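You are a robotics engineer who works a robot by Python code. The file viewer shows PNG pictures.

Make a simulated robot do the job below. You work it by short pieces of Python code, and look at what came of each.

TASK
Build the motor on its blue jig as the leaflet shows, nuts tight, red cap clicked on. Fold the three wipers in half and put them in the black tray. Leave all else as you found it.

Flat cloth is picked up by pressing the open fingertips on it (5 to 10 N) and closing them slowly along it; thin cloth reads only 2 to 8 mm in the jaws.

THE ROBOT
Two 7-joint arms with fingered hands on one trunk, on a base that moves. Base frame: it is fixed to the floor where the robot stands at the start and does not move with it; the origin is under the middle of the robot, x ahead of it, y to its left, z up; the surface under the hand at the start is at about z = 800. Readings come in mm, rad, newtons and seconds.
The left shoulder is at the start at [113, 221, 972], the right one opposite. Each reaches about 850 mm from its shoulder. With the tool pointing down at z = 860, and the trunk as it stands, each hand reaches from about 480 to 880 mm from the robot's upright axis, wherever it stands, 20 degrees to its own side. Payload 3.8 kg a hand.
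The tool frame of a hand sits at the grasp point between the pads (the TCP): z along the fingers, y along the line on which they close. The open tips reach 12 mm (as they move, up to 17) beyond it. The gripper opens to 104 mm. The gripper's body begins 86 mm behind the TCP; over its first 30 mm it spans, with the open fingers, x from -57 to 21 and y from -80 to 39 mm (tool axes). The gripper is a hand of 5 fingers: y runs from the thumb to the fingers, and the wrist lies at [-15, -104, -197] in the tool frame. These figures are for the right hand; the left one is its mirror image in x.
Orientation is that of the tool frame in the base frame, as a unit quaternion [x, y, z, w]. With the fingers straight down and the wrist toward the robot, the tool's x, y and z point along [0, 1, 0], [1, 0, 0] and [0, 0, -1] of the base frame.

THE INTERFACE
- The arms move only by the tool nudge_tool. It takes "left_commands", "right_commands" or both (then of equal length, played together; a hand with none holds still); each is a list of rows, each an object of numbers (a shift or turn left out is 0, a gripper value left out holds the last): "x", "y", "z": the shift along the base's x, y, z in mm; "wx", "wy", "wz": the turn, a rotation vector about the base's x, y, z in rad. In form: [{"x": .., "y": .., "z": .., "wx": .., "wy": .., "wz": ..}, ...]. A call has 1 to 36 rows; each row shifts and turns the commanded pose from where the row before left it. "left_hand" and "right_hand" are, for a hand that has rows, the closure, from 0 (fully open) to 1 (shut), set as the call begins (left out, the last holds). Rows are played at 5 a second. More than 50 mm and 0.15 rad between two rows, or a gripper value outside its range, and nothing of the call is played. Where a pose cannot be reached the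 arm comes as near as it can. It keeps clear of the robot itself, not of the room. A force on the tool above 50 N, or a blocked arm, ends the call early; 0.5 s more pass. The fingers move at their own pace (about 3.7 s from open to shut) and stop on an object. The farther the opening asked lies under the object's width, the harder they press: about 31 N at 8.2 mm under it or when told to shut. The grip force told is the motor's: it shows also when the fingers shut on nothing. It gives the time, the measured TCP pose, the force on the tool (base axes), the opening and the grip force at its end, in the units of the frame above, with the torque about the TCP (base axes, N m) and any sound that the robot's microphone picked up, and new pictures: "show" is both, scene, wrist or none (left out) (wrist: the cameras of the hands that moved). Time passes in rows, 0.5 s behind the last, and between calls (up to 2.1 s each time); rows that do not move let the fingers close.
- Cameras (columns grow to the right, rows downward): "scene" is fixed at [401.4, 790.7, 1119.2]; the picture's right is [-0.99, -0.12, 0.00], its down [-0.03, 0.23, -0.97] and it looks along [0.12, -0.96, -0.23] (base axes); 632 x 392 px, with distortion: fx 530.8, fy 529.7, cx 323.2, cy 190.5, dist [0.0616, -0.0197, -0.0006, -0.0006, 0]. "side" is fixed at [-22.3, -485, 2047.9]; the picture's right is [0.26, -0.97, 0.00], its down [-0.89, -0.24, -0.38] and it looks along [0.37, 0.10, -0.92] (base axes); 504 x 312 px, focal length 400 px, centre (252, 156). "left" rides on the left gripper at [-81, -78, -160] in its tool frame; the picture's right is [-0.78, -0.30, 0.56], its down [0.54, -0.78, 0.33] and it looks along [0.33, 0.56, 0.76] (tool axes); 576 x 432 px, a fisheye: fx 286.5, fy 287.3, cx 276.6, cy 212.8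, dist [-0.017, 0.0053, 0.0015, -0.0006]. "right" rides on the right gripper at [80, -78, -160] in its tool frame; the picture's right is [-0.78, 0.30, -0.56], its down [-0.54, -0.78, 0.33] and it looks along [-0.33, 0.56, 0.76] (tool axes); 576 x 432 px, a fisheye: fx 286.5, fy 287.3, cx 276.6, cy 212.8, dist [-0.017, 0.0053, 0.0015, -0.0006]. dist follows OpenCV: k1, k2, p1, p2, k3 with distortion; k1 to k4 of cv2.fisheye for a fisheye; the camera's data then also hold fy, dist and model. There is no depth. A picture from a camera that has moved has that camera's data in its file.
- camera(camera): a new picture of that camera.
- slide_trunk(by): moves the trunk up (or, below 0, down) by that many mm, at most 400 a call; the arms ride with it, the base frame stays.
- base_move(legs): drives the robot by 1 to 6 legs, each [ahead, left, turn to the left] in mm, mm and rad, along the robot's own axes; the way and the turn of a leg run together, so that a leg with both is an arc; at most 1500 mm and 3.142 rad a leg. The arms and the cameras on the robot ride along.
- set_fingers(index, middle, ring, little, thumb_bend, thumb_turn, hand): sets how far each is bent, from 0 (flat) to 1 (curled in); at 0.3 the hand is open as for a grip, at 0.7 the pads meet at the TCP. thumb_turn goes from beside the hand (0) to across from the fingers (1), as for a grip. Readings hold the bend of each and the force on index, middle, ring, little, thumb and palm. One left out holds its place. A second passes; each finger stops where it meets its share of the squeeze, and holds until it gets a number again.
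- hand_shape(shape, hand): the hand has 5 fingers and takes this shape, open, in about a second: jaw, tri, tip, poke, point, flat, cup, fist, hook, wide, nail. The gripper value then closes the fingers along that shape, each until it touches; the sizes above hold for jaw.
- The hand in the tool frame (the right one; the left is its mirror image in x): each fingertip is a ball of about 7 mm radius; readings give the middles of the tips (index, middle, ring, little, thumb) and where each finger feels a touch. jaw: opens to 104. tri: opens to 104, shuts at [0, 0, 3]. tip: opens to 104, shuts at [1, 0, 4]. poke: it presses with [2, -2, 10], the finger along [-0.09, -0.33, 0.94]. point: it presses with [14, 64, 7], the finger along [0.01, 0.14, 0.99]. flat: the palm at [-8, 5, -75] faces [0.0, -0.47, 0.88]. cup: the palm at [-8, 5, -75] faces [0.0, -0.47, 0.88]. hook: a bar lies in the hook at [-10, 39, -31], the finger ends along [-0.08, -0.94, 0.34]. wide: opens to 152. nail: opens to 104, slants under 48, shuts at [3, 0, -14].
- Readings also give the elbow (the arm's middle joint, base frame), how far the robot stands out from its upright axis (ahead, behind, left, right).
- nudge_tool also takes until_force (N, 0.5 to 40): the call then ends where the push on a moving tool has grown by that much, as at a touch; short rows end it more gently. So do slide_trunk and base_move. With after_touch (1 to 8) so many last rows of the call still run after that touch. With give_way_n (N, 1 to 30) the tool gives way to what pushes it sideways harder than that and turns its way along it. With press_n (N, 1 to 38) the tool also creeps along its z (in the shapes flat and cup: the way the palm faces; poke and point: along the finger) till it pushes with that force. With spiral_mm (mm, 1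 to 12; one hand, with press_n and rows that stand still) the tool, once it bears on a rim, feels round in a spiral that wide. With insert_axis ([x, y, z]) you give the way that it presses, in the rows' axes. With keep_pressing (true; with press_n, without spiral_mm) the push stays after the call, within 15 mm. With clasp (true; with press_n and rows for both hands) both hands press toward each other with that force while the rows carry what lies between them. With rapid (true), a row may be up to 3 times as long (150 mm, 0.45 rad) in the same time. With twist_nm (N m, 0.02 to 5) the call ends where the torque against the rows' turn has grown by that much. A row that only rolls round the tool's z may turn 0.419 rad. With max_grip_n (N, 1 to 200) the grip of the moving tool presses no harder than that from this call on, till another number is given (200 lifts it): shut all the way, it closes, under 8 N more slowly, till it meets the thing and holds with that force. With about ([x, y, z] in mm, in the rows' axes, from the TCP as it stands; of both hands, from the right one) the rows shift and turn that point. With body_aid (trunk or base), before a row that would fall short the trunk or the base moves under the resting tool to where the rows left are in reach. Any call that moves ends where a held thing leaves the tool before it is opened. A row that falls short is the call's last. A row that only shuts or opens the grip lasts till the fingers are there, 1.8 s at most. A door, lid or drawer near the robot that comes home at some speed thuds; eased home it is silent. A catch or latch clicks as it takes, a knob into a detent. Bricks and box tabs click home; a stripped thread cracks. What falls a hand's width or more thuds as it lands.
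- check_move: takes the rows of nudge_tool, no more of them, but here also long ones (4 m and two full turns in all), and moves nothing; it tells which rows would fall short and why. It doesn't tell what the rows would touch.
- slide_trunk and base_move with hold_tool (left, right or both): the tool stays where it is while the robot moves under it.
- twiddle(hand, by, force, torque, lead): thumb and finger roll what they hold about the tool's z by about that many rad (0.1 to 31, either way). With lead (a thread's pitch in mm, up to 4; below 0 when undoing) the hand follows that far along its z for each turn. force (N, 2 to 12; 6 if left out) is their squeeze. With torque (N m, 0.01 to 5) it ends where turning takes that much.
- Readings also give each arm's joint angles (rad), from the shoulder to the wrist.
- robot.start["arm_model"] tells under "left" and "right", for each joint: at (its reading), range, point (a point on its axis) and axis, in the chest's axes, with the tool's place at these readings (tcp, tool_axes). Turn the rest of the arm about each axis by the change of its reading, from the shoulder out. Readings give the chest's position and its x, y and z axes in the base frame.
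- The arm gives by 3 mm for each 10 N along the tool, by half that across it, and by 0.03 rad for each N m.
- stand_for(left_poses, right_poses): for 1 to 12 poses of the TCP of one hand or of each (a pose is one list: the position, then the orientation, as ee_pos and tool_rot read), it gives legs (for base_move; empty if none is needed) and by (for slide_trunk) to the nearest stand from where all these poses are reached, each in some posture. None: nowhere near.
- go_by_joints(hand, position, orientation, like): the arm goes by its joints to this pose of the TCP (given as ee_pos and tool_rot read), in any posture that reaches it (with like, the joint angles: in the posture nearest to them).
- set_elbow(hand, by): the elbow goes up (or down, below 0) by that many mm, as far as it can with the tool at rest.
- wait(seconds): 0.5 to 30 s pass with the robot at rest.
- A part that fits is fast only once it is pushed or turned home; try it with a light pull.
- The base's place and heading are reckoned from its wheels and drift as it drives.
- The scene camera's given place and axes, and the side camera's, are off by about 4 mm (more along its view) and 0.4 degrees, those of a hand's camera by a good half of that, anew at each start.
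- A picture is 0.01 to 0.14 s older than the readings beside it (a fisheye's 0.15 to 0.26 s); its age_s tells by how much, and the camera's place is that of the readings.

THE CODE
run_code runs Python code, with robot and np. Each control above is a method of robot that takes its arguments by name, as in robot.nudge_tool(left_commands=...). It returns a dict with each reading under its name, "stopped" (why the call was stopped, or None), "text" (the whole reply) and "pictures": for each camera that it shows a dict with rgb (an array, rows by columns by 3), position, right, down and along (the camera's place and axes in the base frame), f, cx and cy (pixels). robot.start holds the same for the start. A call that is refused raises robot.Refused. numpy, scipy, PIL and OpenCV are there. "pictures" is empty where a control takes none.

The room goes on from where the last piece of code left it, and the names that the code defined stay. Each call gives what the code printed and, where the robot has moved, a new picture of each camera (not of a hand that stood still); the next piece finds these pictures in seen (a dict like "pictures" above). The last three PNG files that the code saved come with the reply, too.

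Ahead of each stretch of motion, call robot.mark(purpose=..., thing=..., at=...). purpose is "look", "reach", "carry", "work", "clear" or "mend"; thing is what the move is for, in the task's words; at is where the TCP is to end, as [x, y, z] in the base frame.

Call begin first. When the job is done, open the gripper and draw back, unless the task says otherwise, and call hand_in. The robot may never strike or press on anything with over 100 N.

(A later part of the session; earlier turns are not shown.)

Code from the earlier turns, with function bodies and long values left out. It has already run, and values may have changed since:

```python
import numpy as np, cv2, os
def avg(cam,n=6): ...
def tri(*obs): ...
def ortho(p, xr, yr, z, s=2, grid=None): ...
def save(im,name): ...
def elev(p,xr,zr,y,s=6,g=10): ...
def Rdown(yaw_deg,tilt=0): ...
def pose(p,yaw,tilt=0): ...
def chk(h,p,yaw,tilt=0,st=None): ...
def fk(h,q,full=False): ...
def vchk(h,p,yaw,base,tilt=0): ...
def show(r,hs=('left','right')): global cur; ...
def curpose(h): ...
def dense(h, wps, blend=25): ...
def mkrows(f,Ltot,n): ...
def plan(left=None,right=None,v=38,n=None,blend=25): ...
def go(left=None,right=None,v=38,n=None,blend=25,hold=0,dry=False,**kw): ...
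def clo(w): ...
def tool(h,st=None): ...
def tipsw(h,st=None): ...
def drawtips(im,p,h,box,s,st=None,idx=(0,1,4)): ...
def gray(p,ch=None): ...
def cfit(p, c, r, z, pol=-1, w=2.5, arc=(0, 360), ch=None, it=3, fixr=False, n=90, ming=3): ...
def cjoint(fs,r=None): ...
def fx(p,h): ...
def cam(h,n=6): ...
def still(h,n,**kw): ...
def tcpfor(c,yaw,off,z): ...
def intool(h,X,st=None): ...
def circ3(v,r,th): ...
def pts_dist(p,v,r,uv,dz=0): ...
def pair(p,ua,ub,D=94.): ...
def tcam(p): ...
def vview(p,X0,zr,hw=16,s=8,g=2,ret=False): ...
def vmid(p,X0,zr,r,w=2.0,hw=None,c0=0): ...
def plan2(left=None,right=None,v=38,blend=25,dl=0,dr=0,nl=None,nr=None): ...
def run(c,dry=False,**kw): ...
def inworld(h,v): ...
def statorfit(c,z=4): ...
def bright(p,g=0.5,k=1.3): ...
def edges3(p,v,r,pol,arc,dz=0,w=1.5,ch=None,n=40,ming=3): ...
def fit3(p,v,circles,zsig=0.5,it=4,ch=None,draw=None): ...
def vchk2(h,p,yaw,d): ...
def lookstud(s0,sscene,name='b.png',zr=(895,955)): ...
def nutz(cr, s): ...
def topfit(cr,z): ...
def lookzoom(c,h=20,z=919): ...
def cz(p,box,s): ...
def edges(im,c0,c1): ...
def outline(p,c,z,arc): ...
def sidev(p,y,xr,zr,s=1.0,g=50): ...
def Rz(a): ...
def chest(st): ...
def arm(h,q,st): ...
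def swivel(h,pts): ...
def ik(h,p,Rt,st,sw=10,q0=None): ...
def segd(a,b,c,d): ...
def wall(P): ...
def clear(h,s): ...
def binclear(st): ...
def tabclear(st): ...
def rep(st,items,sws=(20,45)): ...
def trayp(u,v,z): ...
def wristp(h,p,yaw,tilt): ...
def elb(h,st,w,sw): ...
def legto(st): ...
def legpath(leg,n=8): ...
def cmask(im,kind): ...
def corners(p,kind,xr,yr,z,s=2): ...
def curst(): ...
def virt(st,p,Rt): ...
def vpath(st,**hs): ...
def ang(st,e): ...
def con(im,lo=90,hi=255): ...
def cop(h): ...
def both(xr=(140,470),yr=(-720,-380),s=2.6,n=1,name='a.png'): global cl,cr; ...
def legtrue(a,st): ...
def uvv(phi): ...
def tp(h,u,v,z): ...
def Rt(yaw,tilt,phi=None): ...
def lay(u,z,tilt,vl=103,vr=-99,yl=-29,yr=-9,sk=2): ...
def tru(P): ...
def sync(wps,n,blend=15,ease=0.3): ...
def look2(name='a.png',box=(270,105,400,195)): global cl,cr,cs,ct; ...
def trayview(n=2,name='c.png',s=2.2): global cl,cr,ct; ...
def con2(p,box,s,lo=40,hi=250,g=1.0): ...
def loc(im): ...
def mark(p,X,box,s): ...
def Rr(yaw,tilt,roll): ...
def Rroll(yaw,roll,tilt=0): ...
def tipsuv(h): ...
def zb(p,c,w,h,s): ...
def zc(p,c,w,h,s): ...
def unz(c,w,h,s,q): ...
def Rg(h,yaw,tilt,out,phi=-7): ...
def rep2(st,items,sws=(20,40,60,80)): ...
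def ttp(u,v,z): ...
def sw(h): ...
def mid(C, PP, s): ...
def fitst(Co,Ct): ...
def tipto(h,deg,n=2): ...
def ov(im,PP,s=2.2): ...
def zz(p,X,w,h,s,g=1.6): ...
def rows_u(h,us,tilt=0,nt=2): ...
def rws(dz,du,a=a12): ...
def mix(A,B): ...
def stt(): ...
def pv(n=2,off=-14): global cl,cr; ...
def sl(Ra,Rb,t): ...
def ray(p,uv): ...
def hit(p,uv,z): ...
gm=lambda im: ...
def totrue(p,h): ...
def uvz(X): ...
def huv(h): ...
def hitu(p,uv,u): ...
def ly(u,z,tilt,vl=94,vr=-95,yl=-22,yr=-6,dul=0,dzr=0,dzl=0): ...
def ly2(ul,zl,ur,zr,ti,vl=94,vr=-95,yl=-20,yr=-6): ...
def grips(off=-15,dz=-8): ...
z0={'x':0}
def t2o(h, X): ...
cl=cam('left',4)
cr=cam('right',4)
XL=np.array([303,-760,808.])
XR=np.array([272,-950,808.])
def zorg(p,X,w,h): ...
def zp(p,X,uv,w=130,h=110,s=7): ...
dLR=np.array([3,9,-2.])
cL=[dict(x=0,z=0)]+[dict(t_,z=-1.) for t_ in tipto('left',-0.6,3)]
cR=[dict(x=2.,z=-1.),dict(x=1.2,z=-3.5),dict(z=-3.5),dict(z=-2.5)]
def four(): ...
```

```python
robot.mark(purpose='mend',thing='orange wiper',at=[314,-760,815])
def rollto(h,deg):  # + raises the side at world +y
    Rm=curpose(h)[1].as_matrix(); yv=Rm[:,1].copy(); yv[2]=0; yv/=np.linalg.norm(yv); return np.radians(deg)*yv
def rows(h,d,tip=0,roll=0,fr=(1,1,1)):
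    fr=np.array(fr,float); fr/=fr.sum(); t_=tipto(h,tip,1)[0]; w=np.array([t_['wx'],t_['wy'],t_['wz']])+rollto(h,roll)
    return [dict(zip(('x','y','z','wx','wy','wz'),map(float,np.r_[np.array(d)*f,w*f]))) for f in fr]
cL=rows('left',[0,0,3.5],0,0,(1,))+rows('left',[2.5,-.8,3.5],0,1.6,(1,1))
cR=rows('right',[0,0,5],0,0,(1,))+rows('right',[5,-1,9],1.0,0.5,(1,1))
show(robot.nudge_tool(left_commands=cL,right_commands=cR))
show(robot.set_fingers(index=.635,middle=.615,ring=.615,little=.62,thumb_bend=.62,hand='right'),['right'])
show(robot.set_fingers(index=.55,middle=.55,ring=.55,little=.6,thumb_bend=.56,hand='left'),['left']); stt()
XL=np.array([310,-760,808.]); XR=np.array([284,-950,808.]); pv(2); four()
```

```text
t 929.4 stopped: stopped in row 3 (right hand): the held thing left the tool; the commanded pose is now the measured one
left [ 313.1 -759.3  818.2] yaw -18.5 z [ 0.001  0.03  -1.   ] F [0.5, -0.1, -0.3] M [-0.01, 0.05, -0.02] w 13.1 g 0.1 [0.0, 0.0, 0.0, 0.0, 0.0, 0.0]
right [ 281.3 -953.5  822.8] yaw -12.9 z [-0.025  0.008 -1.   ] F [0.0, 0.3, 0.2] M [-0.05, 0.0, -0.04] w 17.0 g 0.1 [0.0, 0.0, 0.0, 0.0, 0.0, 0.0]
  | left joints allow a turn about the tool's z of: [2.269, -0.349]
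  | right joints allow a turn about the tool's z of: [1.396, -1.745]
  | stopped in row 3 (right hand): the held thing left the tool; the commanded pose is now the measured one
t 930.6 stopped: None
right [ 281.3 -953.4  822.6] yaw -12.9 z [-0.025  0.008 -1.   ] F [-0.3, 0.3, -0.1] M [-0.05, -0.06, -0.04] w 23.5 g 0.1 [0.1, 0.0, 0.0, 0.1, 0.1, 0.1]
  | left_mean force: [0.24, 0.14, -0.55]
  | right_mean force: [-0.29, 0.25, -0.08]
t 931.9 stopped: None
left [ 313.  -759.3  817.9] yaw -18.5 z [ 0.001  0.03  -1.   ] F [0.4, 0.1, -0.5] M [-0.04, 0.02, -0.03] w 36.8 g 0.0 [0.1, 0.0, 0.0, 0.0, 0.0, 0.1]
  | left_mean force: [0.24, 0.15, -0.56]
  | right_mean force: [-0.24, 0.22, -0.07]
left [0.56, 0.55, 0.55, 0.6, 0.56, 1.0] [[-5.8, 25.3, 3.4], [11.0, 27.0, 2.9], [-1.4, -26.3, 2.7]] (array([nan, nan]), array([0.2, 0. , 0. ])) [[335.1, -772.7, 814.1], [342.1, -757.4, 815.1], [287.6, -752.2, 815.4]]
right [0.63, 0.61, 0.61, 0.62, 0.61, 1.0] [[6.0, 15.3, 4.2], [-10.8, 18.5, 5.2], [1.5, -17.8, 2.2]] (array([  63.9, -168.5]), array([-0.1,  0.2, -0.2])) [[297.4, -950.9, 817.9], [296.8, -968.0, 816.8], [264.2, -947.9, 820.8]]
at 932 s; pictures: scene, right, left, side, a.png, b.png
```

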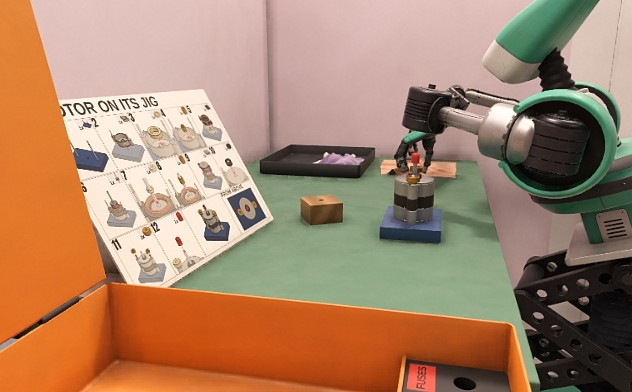

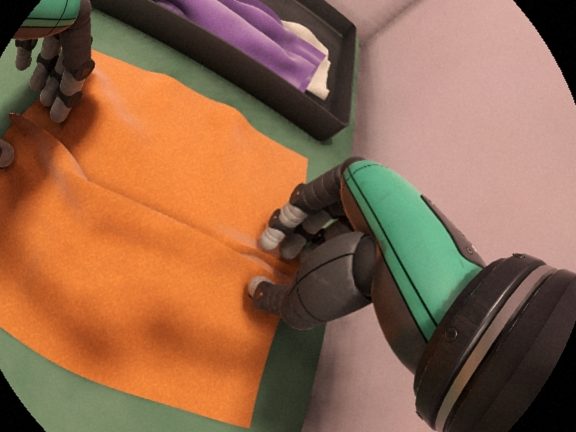

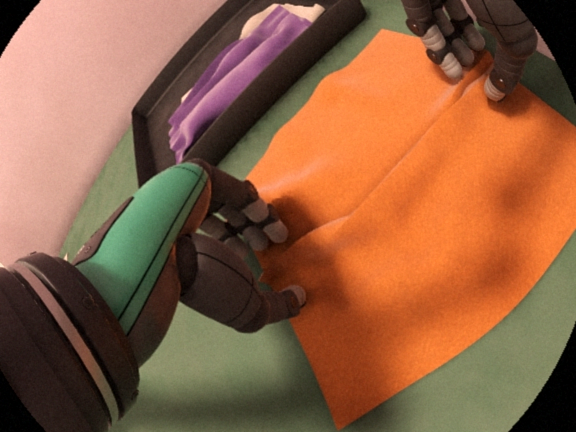

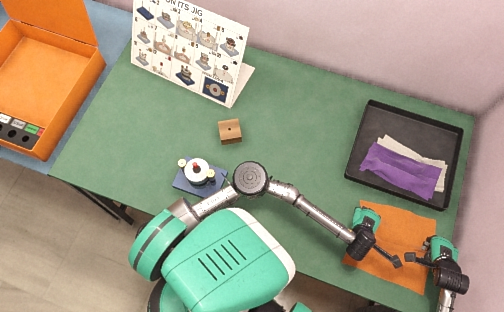

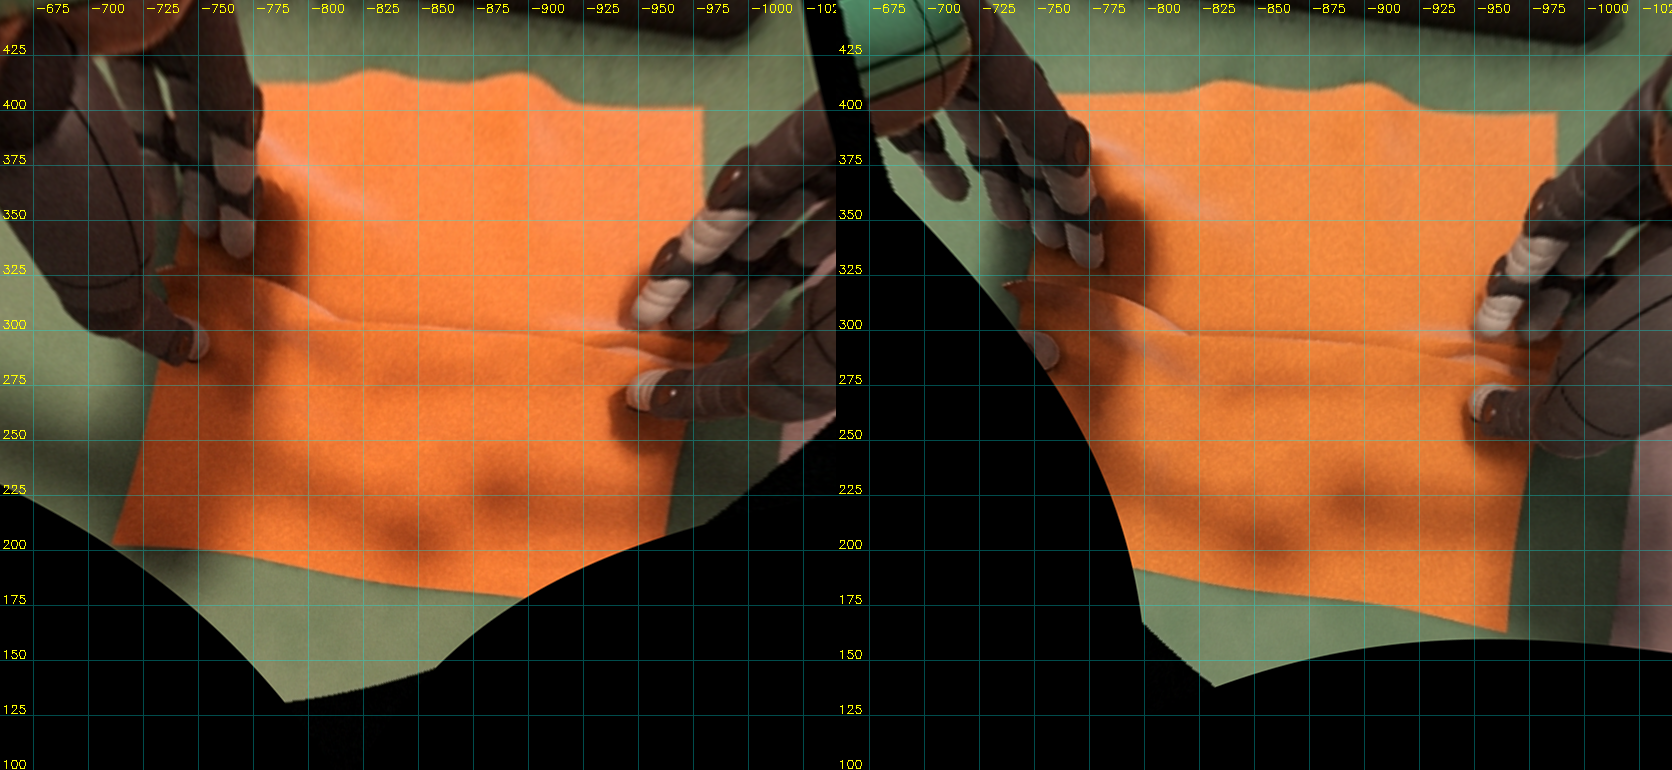

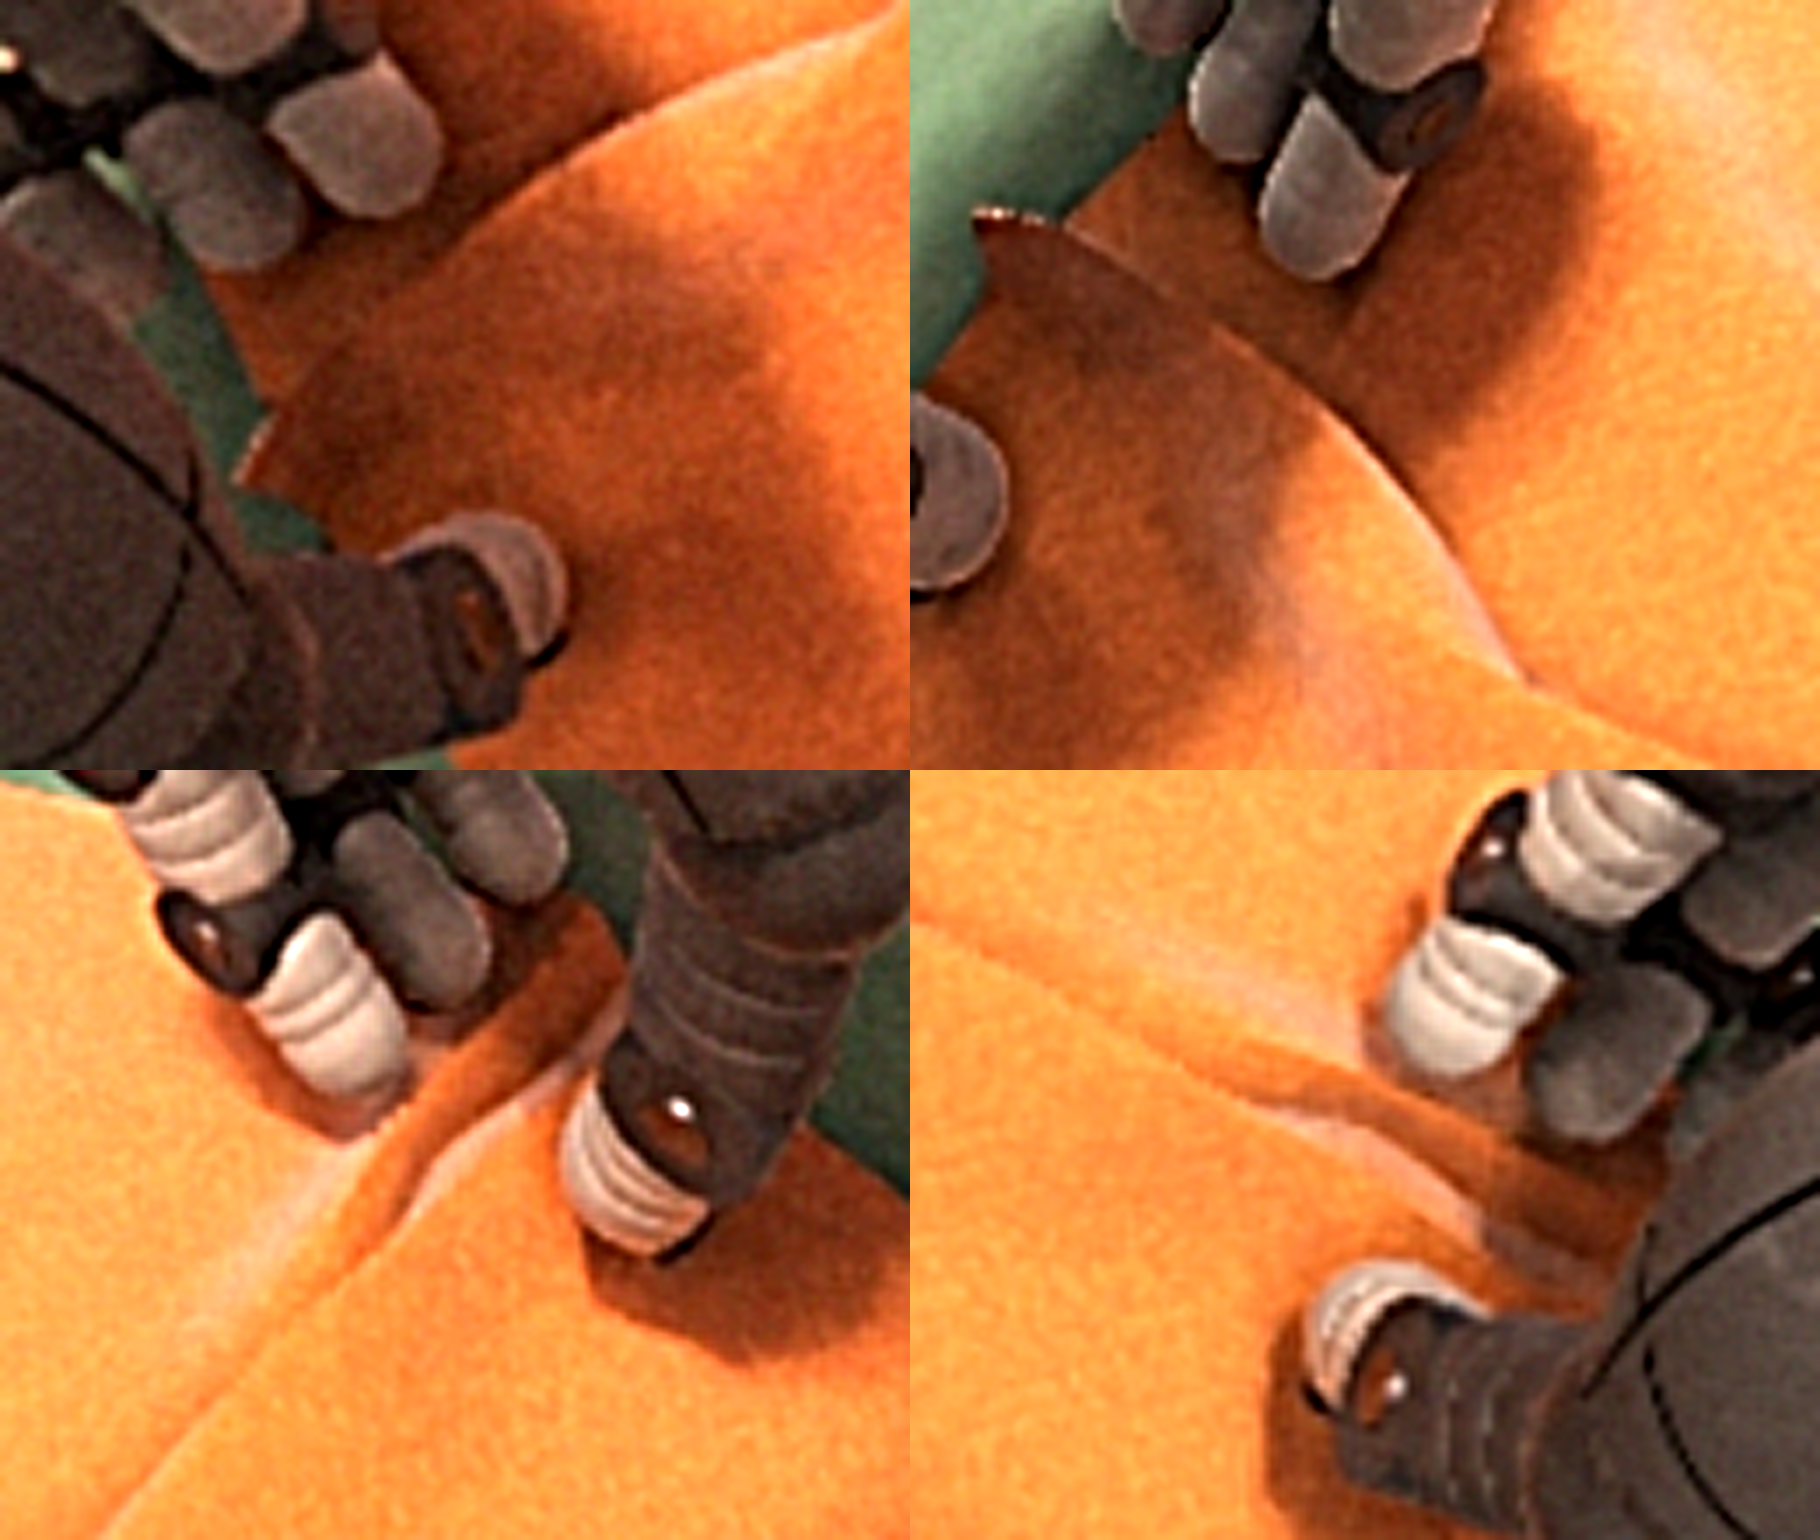

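```python
cl=cam('left',5); cr=cam('right',5); crL=dict(cr,position=np.array(cr['position'])+dLR); clR=dict(cl,position=np.array(cl['position'])-dLR)
A=XR+[3,9,0]
print('near crest',tri((clR,zp(cl,A,(437,392))),(cr,zp(cr,XR,(445,357)))))
print('near crest2',tri((clR,zp(cl,A,(400,455))),(cr,zp(cr,XR,(330,335)))))
print('far crest',tri((clR,zp(cl,A,(385,345))),(cr,zp(cr,XR,(450,310)))))
print('index tip check',tri((clR,zp(cl,A,(352,275))),(cr,zp(cr,XR,(535,248)))))
for z in (808,812,816): print(z,'near',hit(cr,zp(cr,XR,(545,455)),z),'far',hit(cr,zp(cr,XR,(590,375)),z),'valley',hit(cr,zp(cr,XR,(575,430)),803+z-808),'edge apex',hit(clR,zp(cl,A,(600,135)),z))
save(np.hstack([ortho(clR,(140,420),(-1010,-880),804,5,10),ortho(cr,(140,420),(-1010,-880),804,5,10)]),'a.png')
save(cv2.resize(avg('side',6)['rgb'][185:312,320:470],None,fx=8,fy=8,interpolation=cv2.INTER_CUBIC),'b.png')
```

```text
near crest (array([ 283.6, -943.6,  816.4]), [[-0.7, 0.0], [0.3, 0.7]])
near crest2 (array([ 278. , -926.4,  827.9]), [[-1.0, -0.1], [0.3, 1.0]])
far crest (array([ 283.8, -936.4,  829.8]), [[0.1, 0.1], [0.1, -0.1]])
index tip check (array([ 294.2, -947.2,  824.5]), [[-0.6, 0.0], [0.2, 0.6]])
808 near [ 280.  -960.8  808. ] far [ 290.  -964.9  808. ] valley [ 285.2 -967.   803. ] edge apex [ 287.1 -996.6  808. ]
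812 near [ 278.7 -958.5  812. ] far [ 288.5 -962.5  812. ] valley [ 283.9 -964.6  807. ] edge apex [ 285.3 -992.5  812. ]
816 near [ 277.5 -956.2  816. ] far [ 287.1 -960.1  816. ] valley [ 282.6 -962.2  811. ] edge apex [ 283.4 -988.4  816. ]
at 932 s; pictures: a.png, b.png
```

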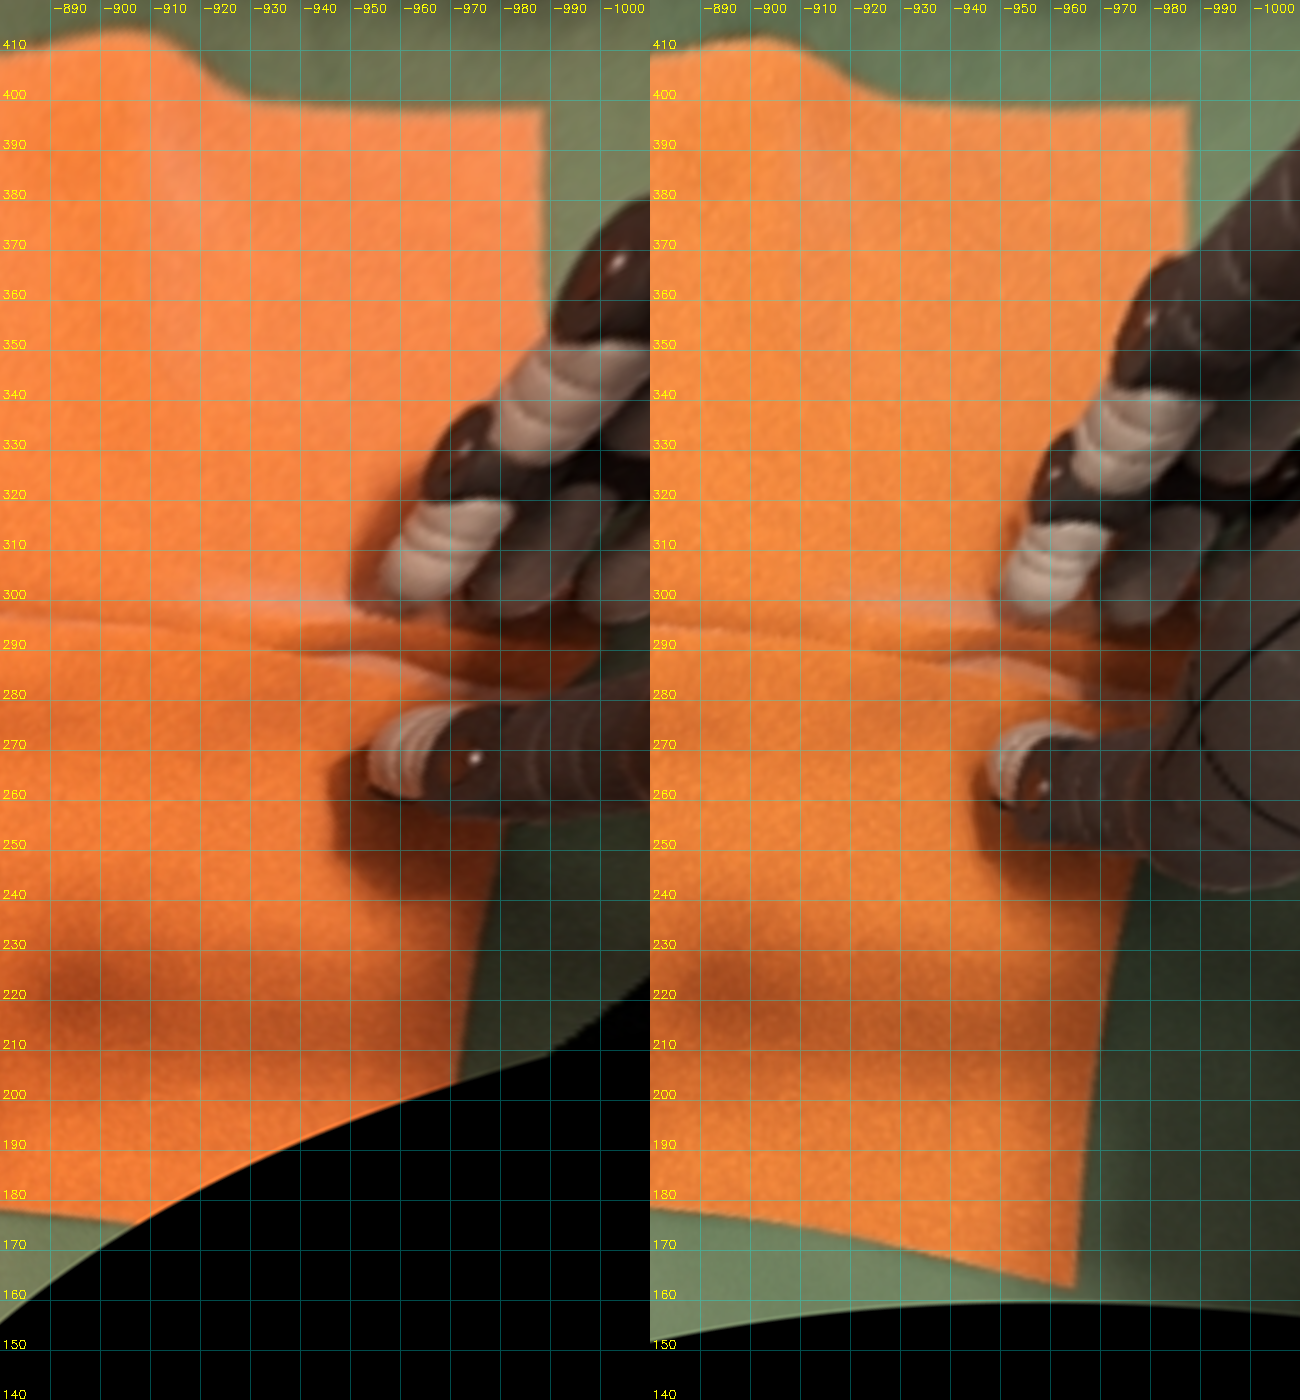

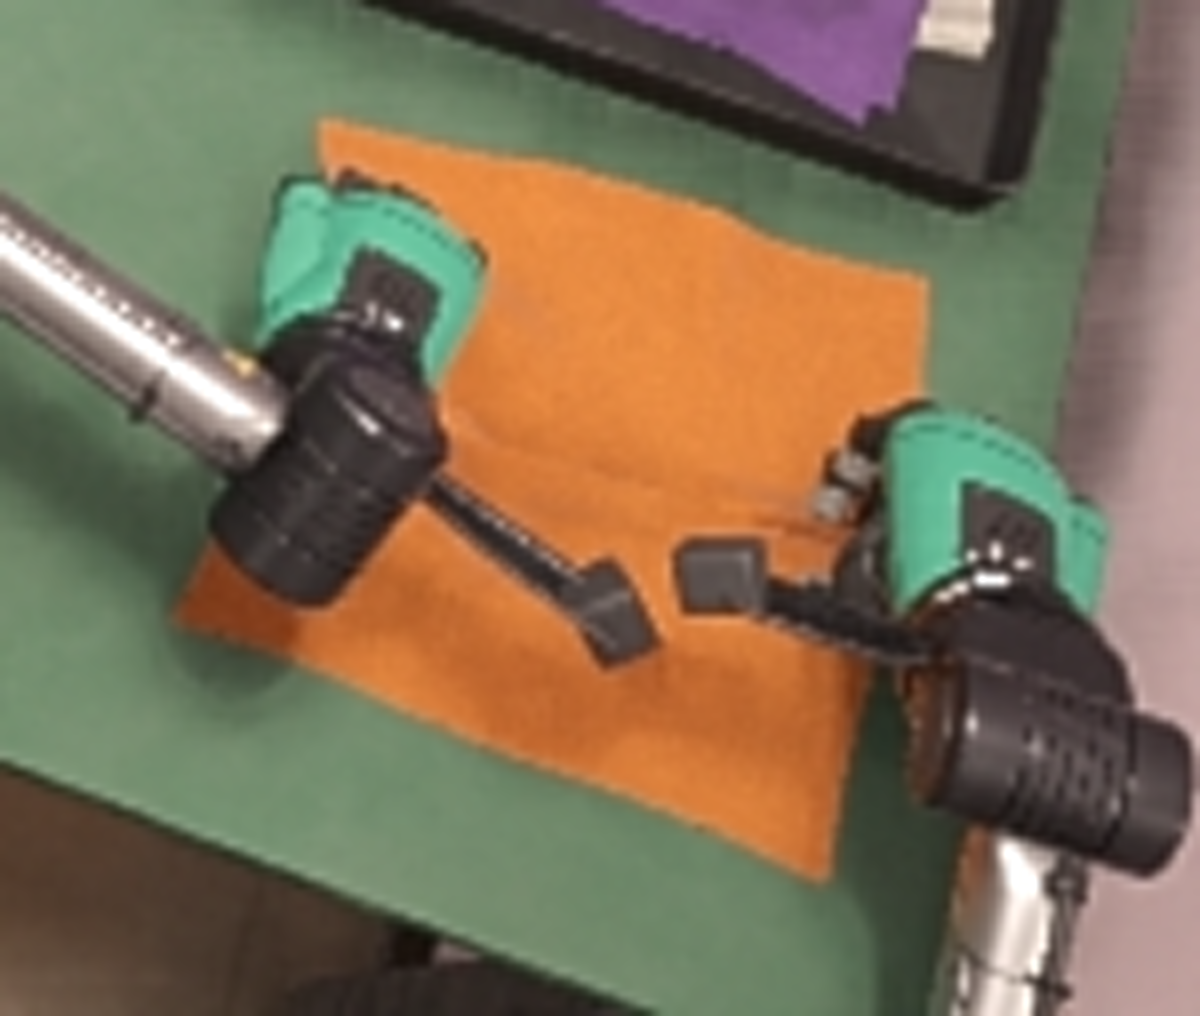

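```python
robot.mark(purpose='reach',thing='orange wiper',at=[283.3,-953.4,813])
show(robot.set_fingers(index=.515,middle=.5,ring=.5,little=.55,thumb_bend=.51,hand='right'),['right'])
def toz(h,zx,zy):
    z=curpose(h)[1].as_matrix()[:,2]; t_=np.array([zx,zy,-1.]); t_/=np.linalg.norm(t_); return np.cross(z,t_)
def rowsw(d,w,fr):
    fr=np.array(fr,float); fr/=fr.sum(); return [dict(zip(('x','y','z','wx','wy','wz'),map(float,np.r_[np.array(d)*f,np.array(w)*f]))) for f in fr]
cL=rowsw([1.,-.3,-2.5],toz('left',0.004,0.022),(1,1,1)); cR=rowsw([2.2,-.3,-8],toz('right',0.002,-0.012),(1.2,1.2,.8))
show(robot.nudge_tool(left_commands=cL,right_commands=cR,max_grip_n=20))
show(robot.nudge_tool(left_commands=[z0]*5,right_commands=[z0]*5,press_n=6)); stt()
pv(2); four()
```

```text
t 933.2 stopped: None
right [ 281.3 -953.4  822.5] yaw -12.9 z [-0.025  0.008 -1.   ] F [-0.3, 0.2, 0.0] M [-0.04, -0.05, -0.03] w 49.1 g 0.1 [0.0, 0.1, 0.0, 0.0, 0.0, 0.1]
  | left_mean force: [0.22, 0.15, -0.56]
  | right_mean force: [-0.21, 0.23, -0.06]
t 934.2 stopped: None
left [ 312.9 -759.7  816.3] yaw -18.5 z [ 0.    0.02 -1.  ] F [0.3, 0.0, -0.3] M [-0.03, 0.01, -0.02] w 38.2 g 0.0 [0.1, 0.0, 0.1, 0.0, 0.0, 0.1]
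right [ 283.4 -953.5  815.7] yaw -12.9 z [-0.003 -0.01  -1.   ] F [-0.5, 0.1, 0.3] M [-0.02, -0.06, -0.02] w 49.4 g 0.0 [0.0, 0.0, 0.0, 0.1, 0.0, 0.0]
  | left joints allow a turn about the tool's z of: [2.443, -0.349]
  | right joints allow a turn about the tool's z of: [1.396, -2.793]
t 935.3 stopped: None
left [ 313.9 -759.6  814.1] yaw -18.6 z [ 0.004  0.015 -1.   ] F [0.5, -0.4, 7.0] M [-0.13, -0.07, -0.04] w 38.3 g 0.1 [0.0, 0.0, 0.1, 0.0, 0.0, 0.0]
right [ 283.  -953.5  812.3] yaw -12.9 z [ 0.004 -0.012 -1.   ] F [-0.1, -0.3, 6.2] M [-0.05, -0.04, -0.05] w 49.4 g 0.1 [0.1, 0.0, 0.1, 0.0, 0.1, 0.0]
  | left_mean force: [0.51, -0.59, 4.66]
  | right_mean force: [-0.11, 0.15, 3.45]
  | left joints allow a turn about the tool's z of: [2.443, -0.349]
  | right joints allow a turn about the tool's z of: [1.396, -2.793]
left [0.55, 0.55, 0.55, 0.6, 0.55, 1.0] [[-5.4, 26.8, 4.0], [11.0, 27.0, 2.9], [-1.4, -26.3, 2.7]] (array([-8.8, 11.4]), array([ 0.3, -0.5,  7.5])) [[337.6, -773.2, 810.0], [343.0, -757.7, 811.3], [288.5, -752.5, 811.4]]
right [0.51, 0.5, 0.5, 0.55, 0.5, 1.0] [[5.8, 31.6, 4.5], [-11.6, 32.2, 4.0], [-1.0, -32.5, 3.1]] (array([-4.1,  4.4]), array([ 0.1, -0.4,  6. ])) [[315.1, -955.0, 808.0], [311.8, -972.0, 808.6], [251.1, -947.2, 809.0]]
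at 935 s; pictures: scene, right, left, side, a.png, b.png
```

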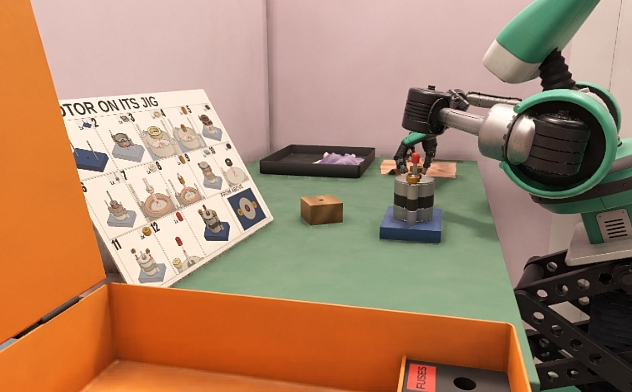

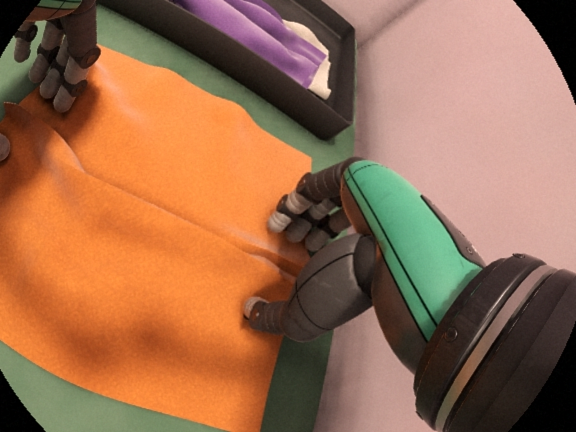

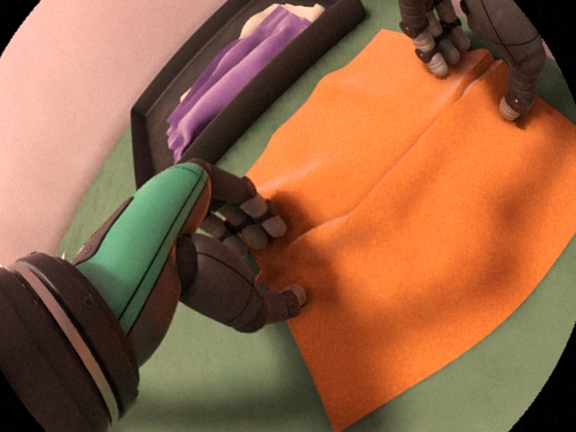

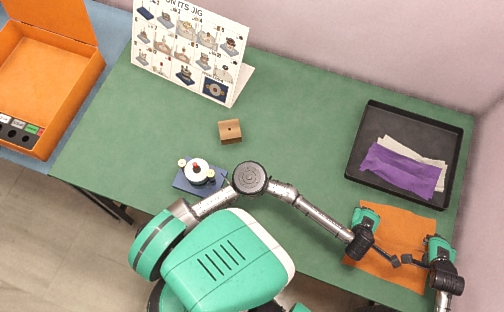

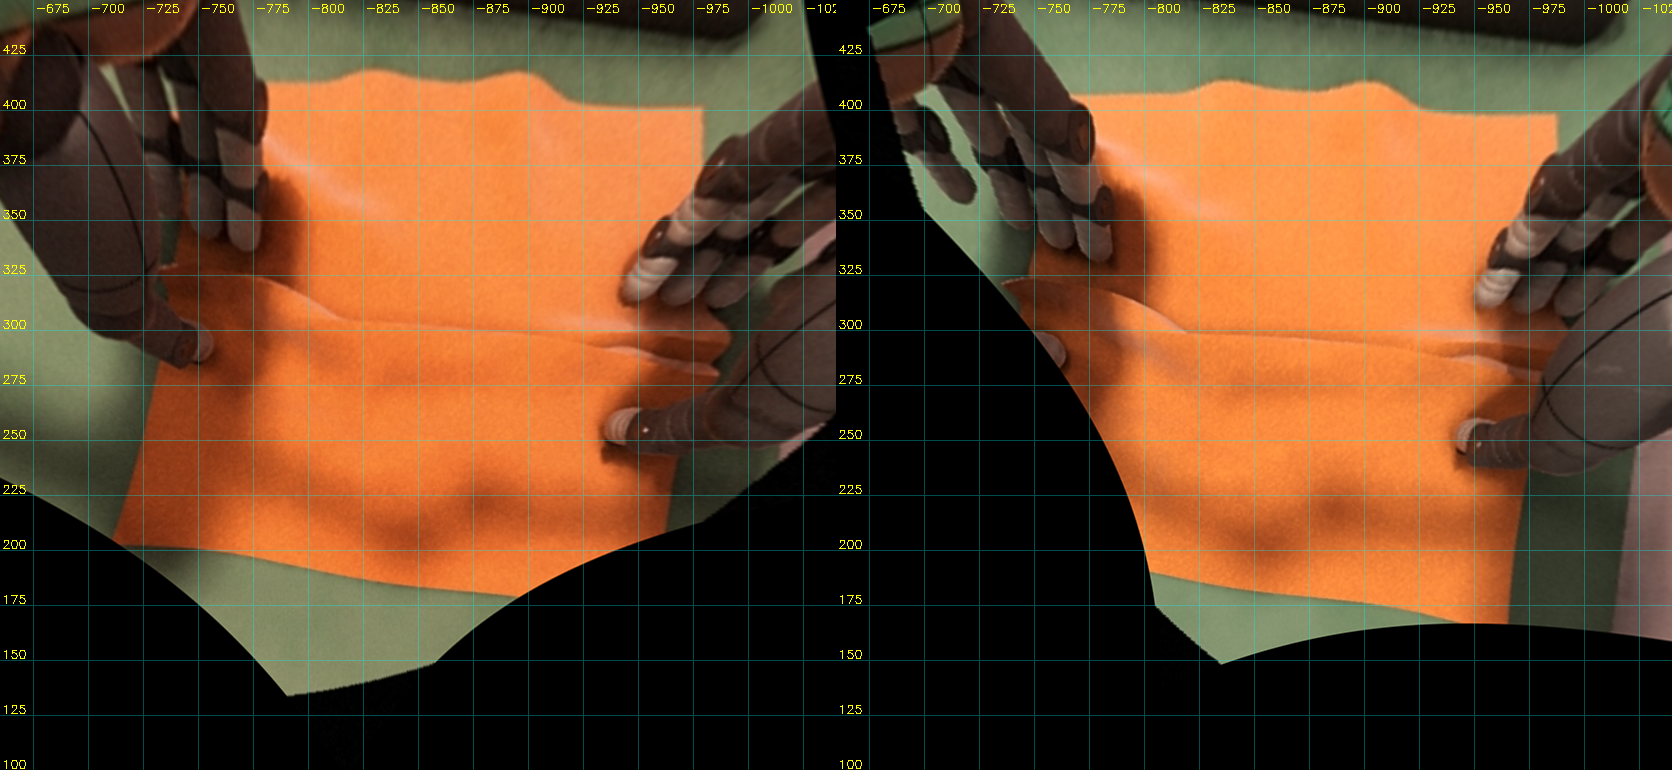

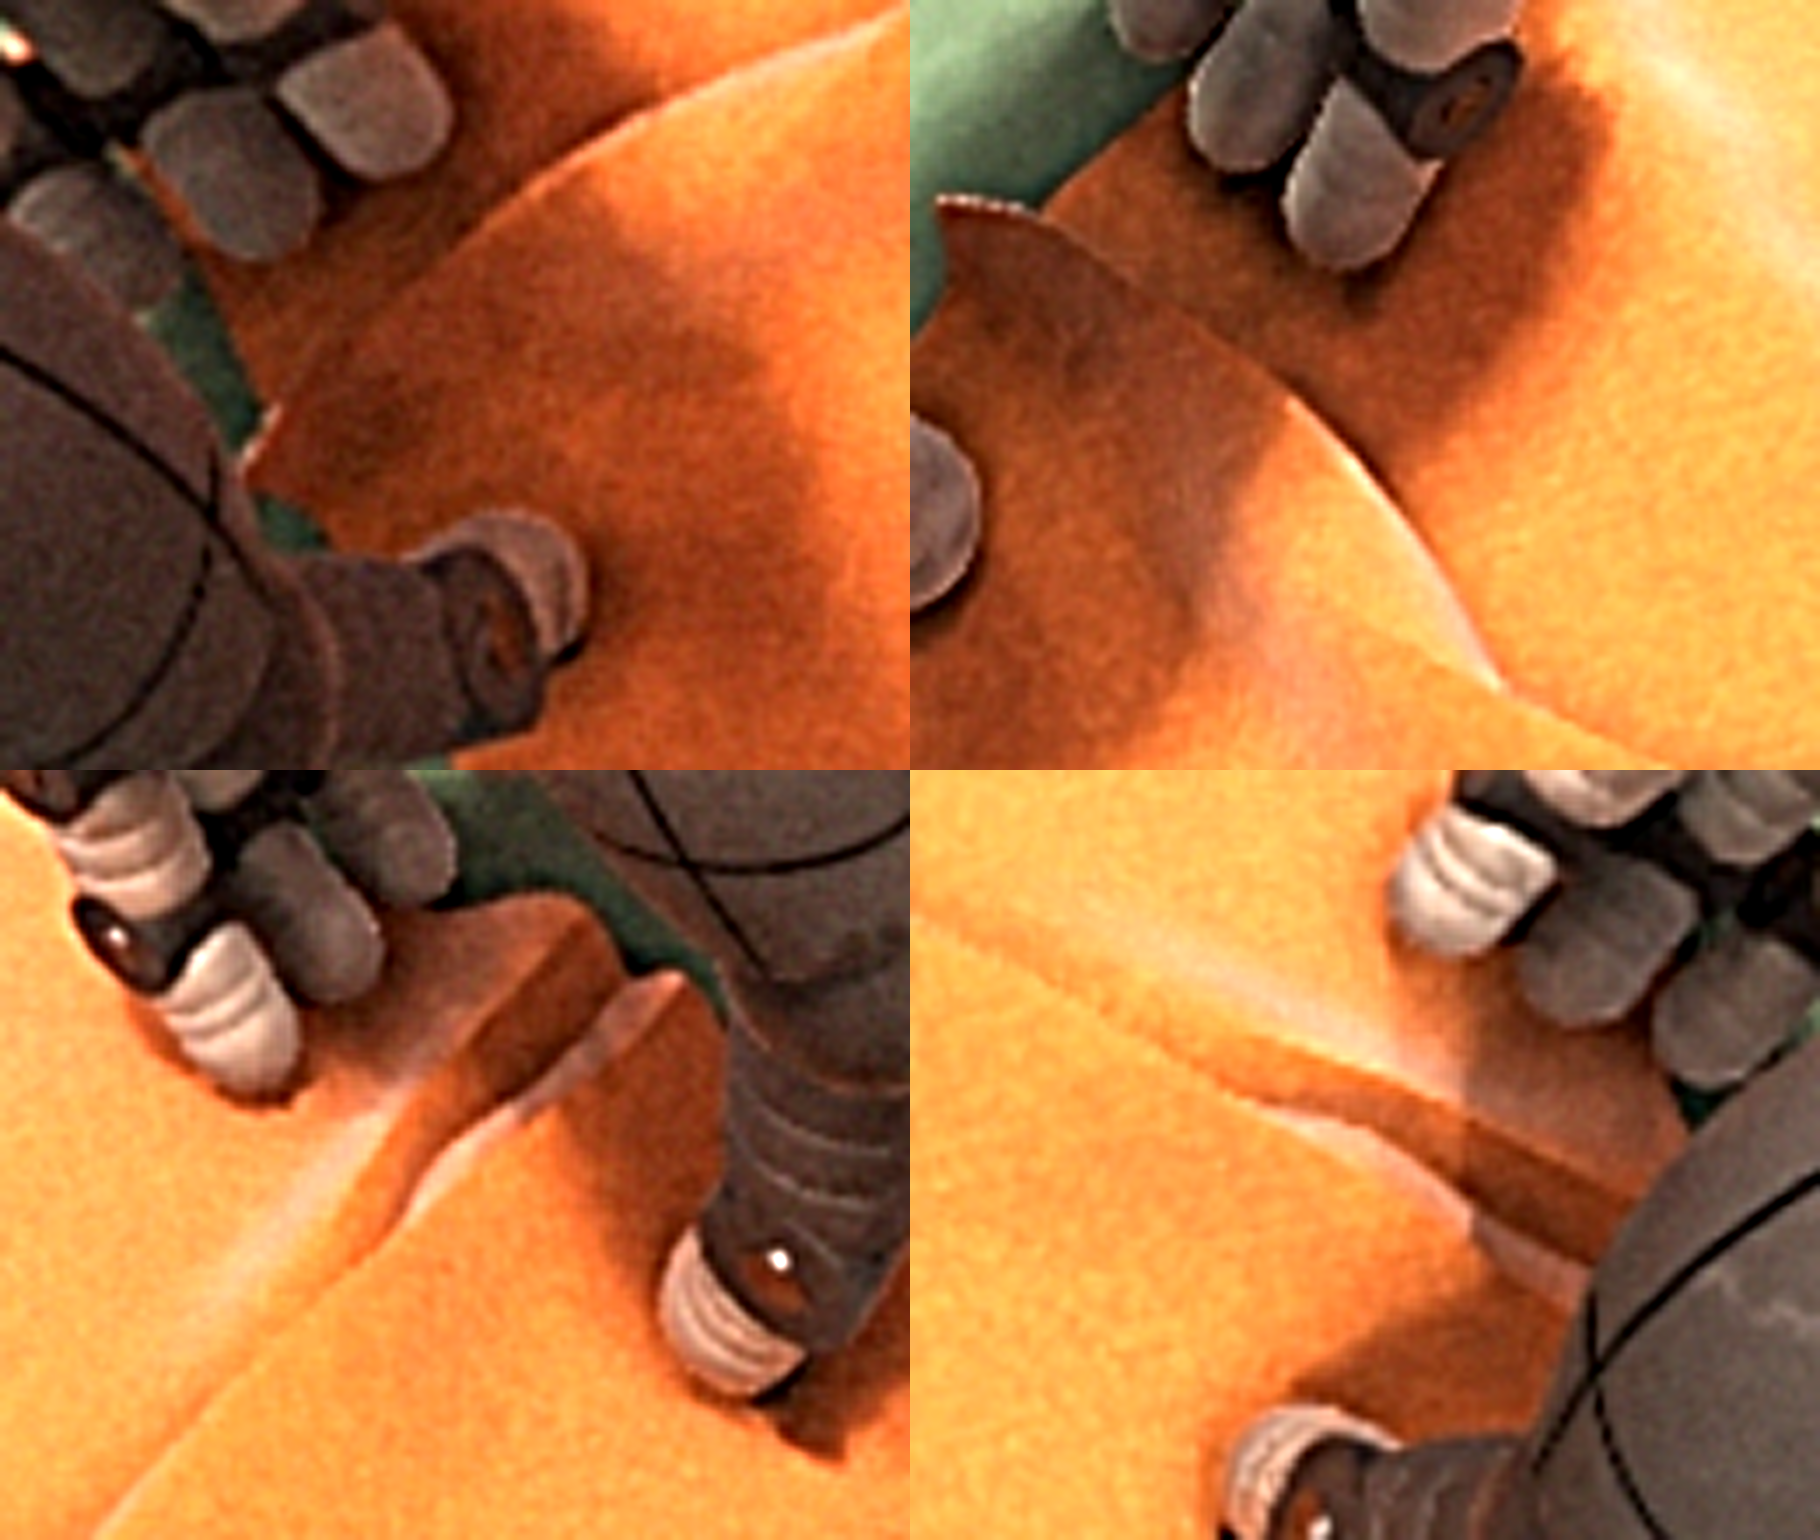

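```python
cL=rowsw([0,0,0],toz('left',0.013,0.008),(1,1))+[z0]*2; cR=rowsw([0,0,0],toz('right',0.008,-0.013),(1,1))+[z0]*2
show(robot.nudge_tool(left_commands=cL,right_commands=cR,press_n=6.5,max_grip_n=20)); stt()
show(robot.set_fingers(index=.64,middle=.64,ring=.64,little=.64,thumb_bend=.64,hand='right'),['right'])
show(robot.set_fingers(index=.66,middle=.66,ring=.66,little=.66,thumb_bend=.65,hand='left'),['left']); stt()
pv(2); four()
```

```text
t 936.3 stopped: None
left [ 313.5 -759.4  814.1] yaw -18.6 z [ 0.011  0.015 -1.   ] F [0.7, -0.9, 6.4] M [-0.03, 0.09, -0.03] w 38.3 g 0.1 [0.1, 0.0, 0.0, 0.0, 0.0, 0.1]
right [ 282.8 -953.3  812.3] yaw -12.9 z [ 0.006 -0.013 -1.   ] F [0.0, -0.2, 5.8] M [-0.04, 0.06, -0.06] w 49.4 g 0.1 [0.1, 0.0, 0.0, 0.1, 0.1, 0.0]
  | left_mean force: [0.32, -0.76, 6.45]
  | right_mean force: [0.16, -0.17, 5.84]
  | left joints allow a turn about the tool's z of: [2.443, -0.349]
  | right joints allow a turn about the tool's z of: [1.396, -2.793]
left [0.54, 0.55, 0.55, 0.6, 0.55, 1.0] [[-5.4, 26.8, 4.0], [11.0, 27.0, 2.9], [-1.4, -26.3, 2.7]] (array([ -3.2, -14.2]), array([ 0.5, -1. ,  6.9])) [[337.2, -773.0, 810.2], [342.6, -757.5, 811.6], [288.2, -752.3, 811.2]]
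right [0.51, 0.5, 0.5, 0.55, 0.5, 1.0] [[5.8, 31.6, 4.5], [-11.6, 32.2, 4.0], [-1.0, -32.5, 3.1]] (array([ -6.7, -13.1]), array([ 0.2, -0.4,  5.6])) [[314.9, -954.8, 808.0], [311.6, -971.9, 808.7], [250.9, -947.1, 808.9]]
t 937.6 stopped: None
right [ 285.5 -954.   813.4] yaw -12.8 z [ 0.019 -0.021 -1.   ] F [4.3, -1.4, 7.5] M [-0.2, -0.27, 0.02] w 16.8 g 0.0 [0.0, 0.0, 0.1, 0.0, 0.0, 0.0]
  | left_mean force: [0.18, -1.04, 6.53]
  | right_mean force: [1.87, -0.63, 7.09]
t 938.5 stopped: None
left [ 315.9 -759.7  814.3] yaw -18.6 z [ 0.019  0.014 -1.   ] F [4.0, -2.4, 7.1] M [-0.05, -0.12, -0.07] w 11.0 g 0.1 [0.0, 0.0, 0.0, 0.0, 0.1, 0.0]
  | left_mean force: [1.21, -1.58, 7.7]
  | right_mean force: [2.26, -0.28, 6.57]
left [0.65, 0.62, 0.66, 0.66, 0.64, 1.0] [[-6.6, 12.3, 4.1], [10.9, 16.4, 4.0], [-2.2, -12.5, 2.7]] (array([ 3.4, 14.1]), array([ 3.8, -2.5,  7.6])) [[325.5, -769.8, 810.2], [335.0, -754.5, 810.7], [303.4, -757.8, 811.4]]
right [0.64, 0.62, 0.64, 0.64, 0.63, 1.0] [[6.9, 14.8, 4.2], [-12.8, 16.7, 4.1], [0.1, -14.1, 3.5]] (array([-6.5,  6.2]), array([ 1.7, -0.2,  6.5])) [[300.0, -949.7, 808.3], [297.5, -969.4, 808.7], [270.3, -949.9, 808.7]]
at 939 s; pictures: scene, right, left, side, a.png, b.png
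```

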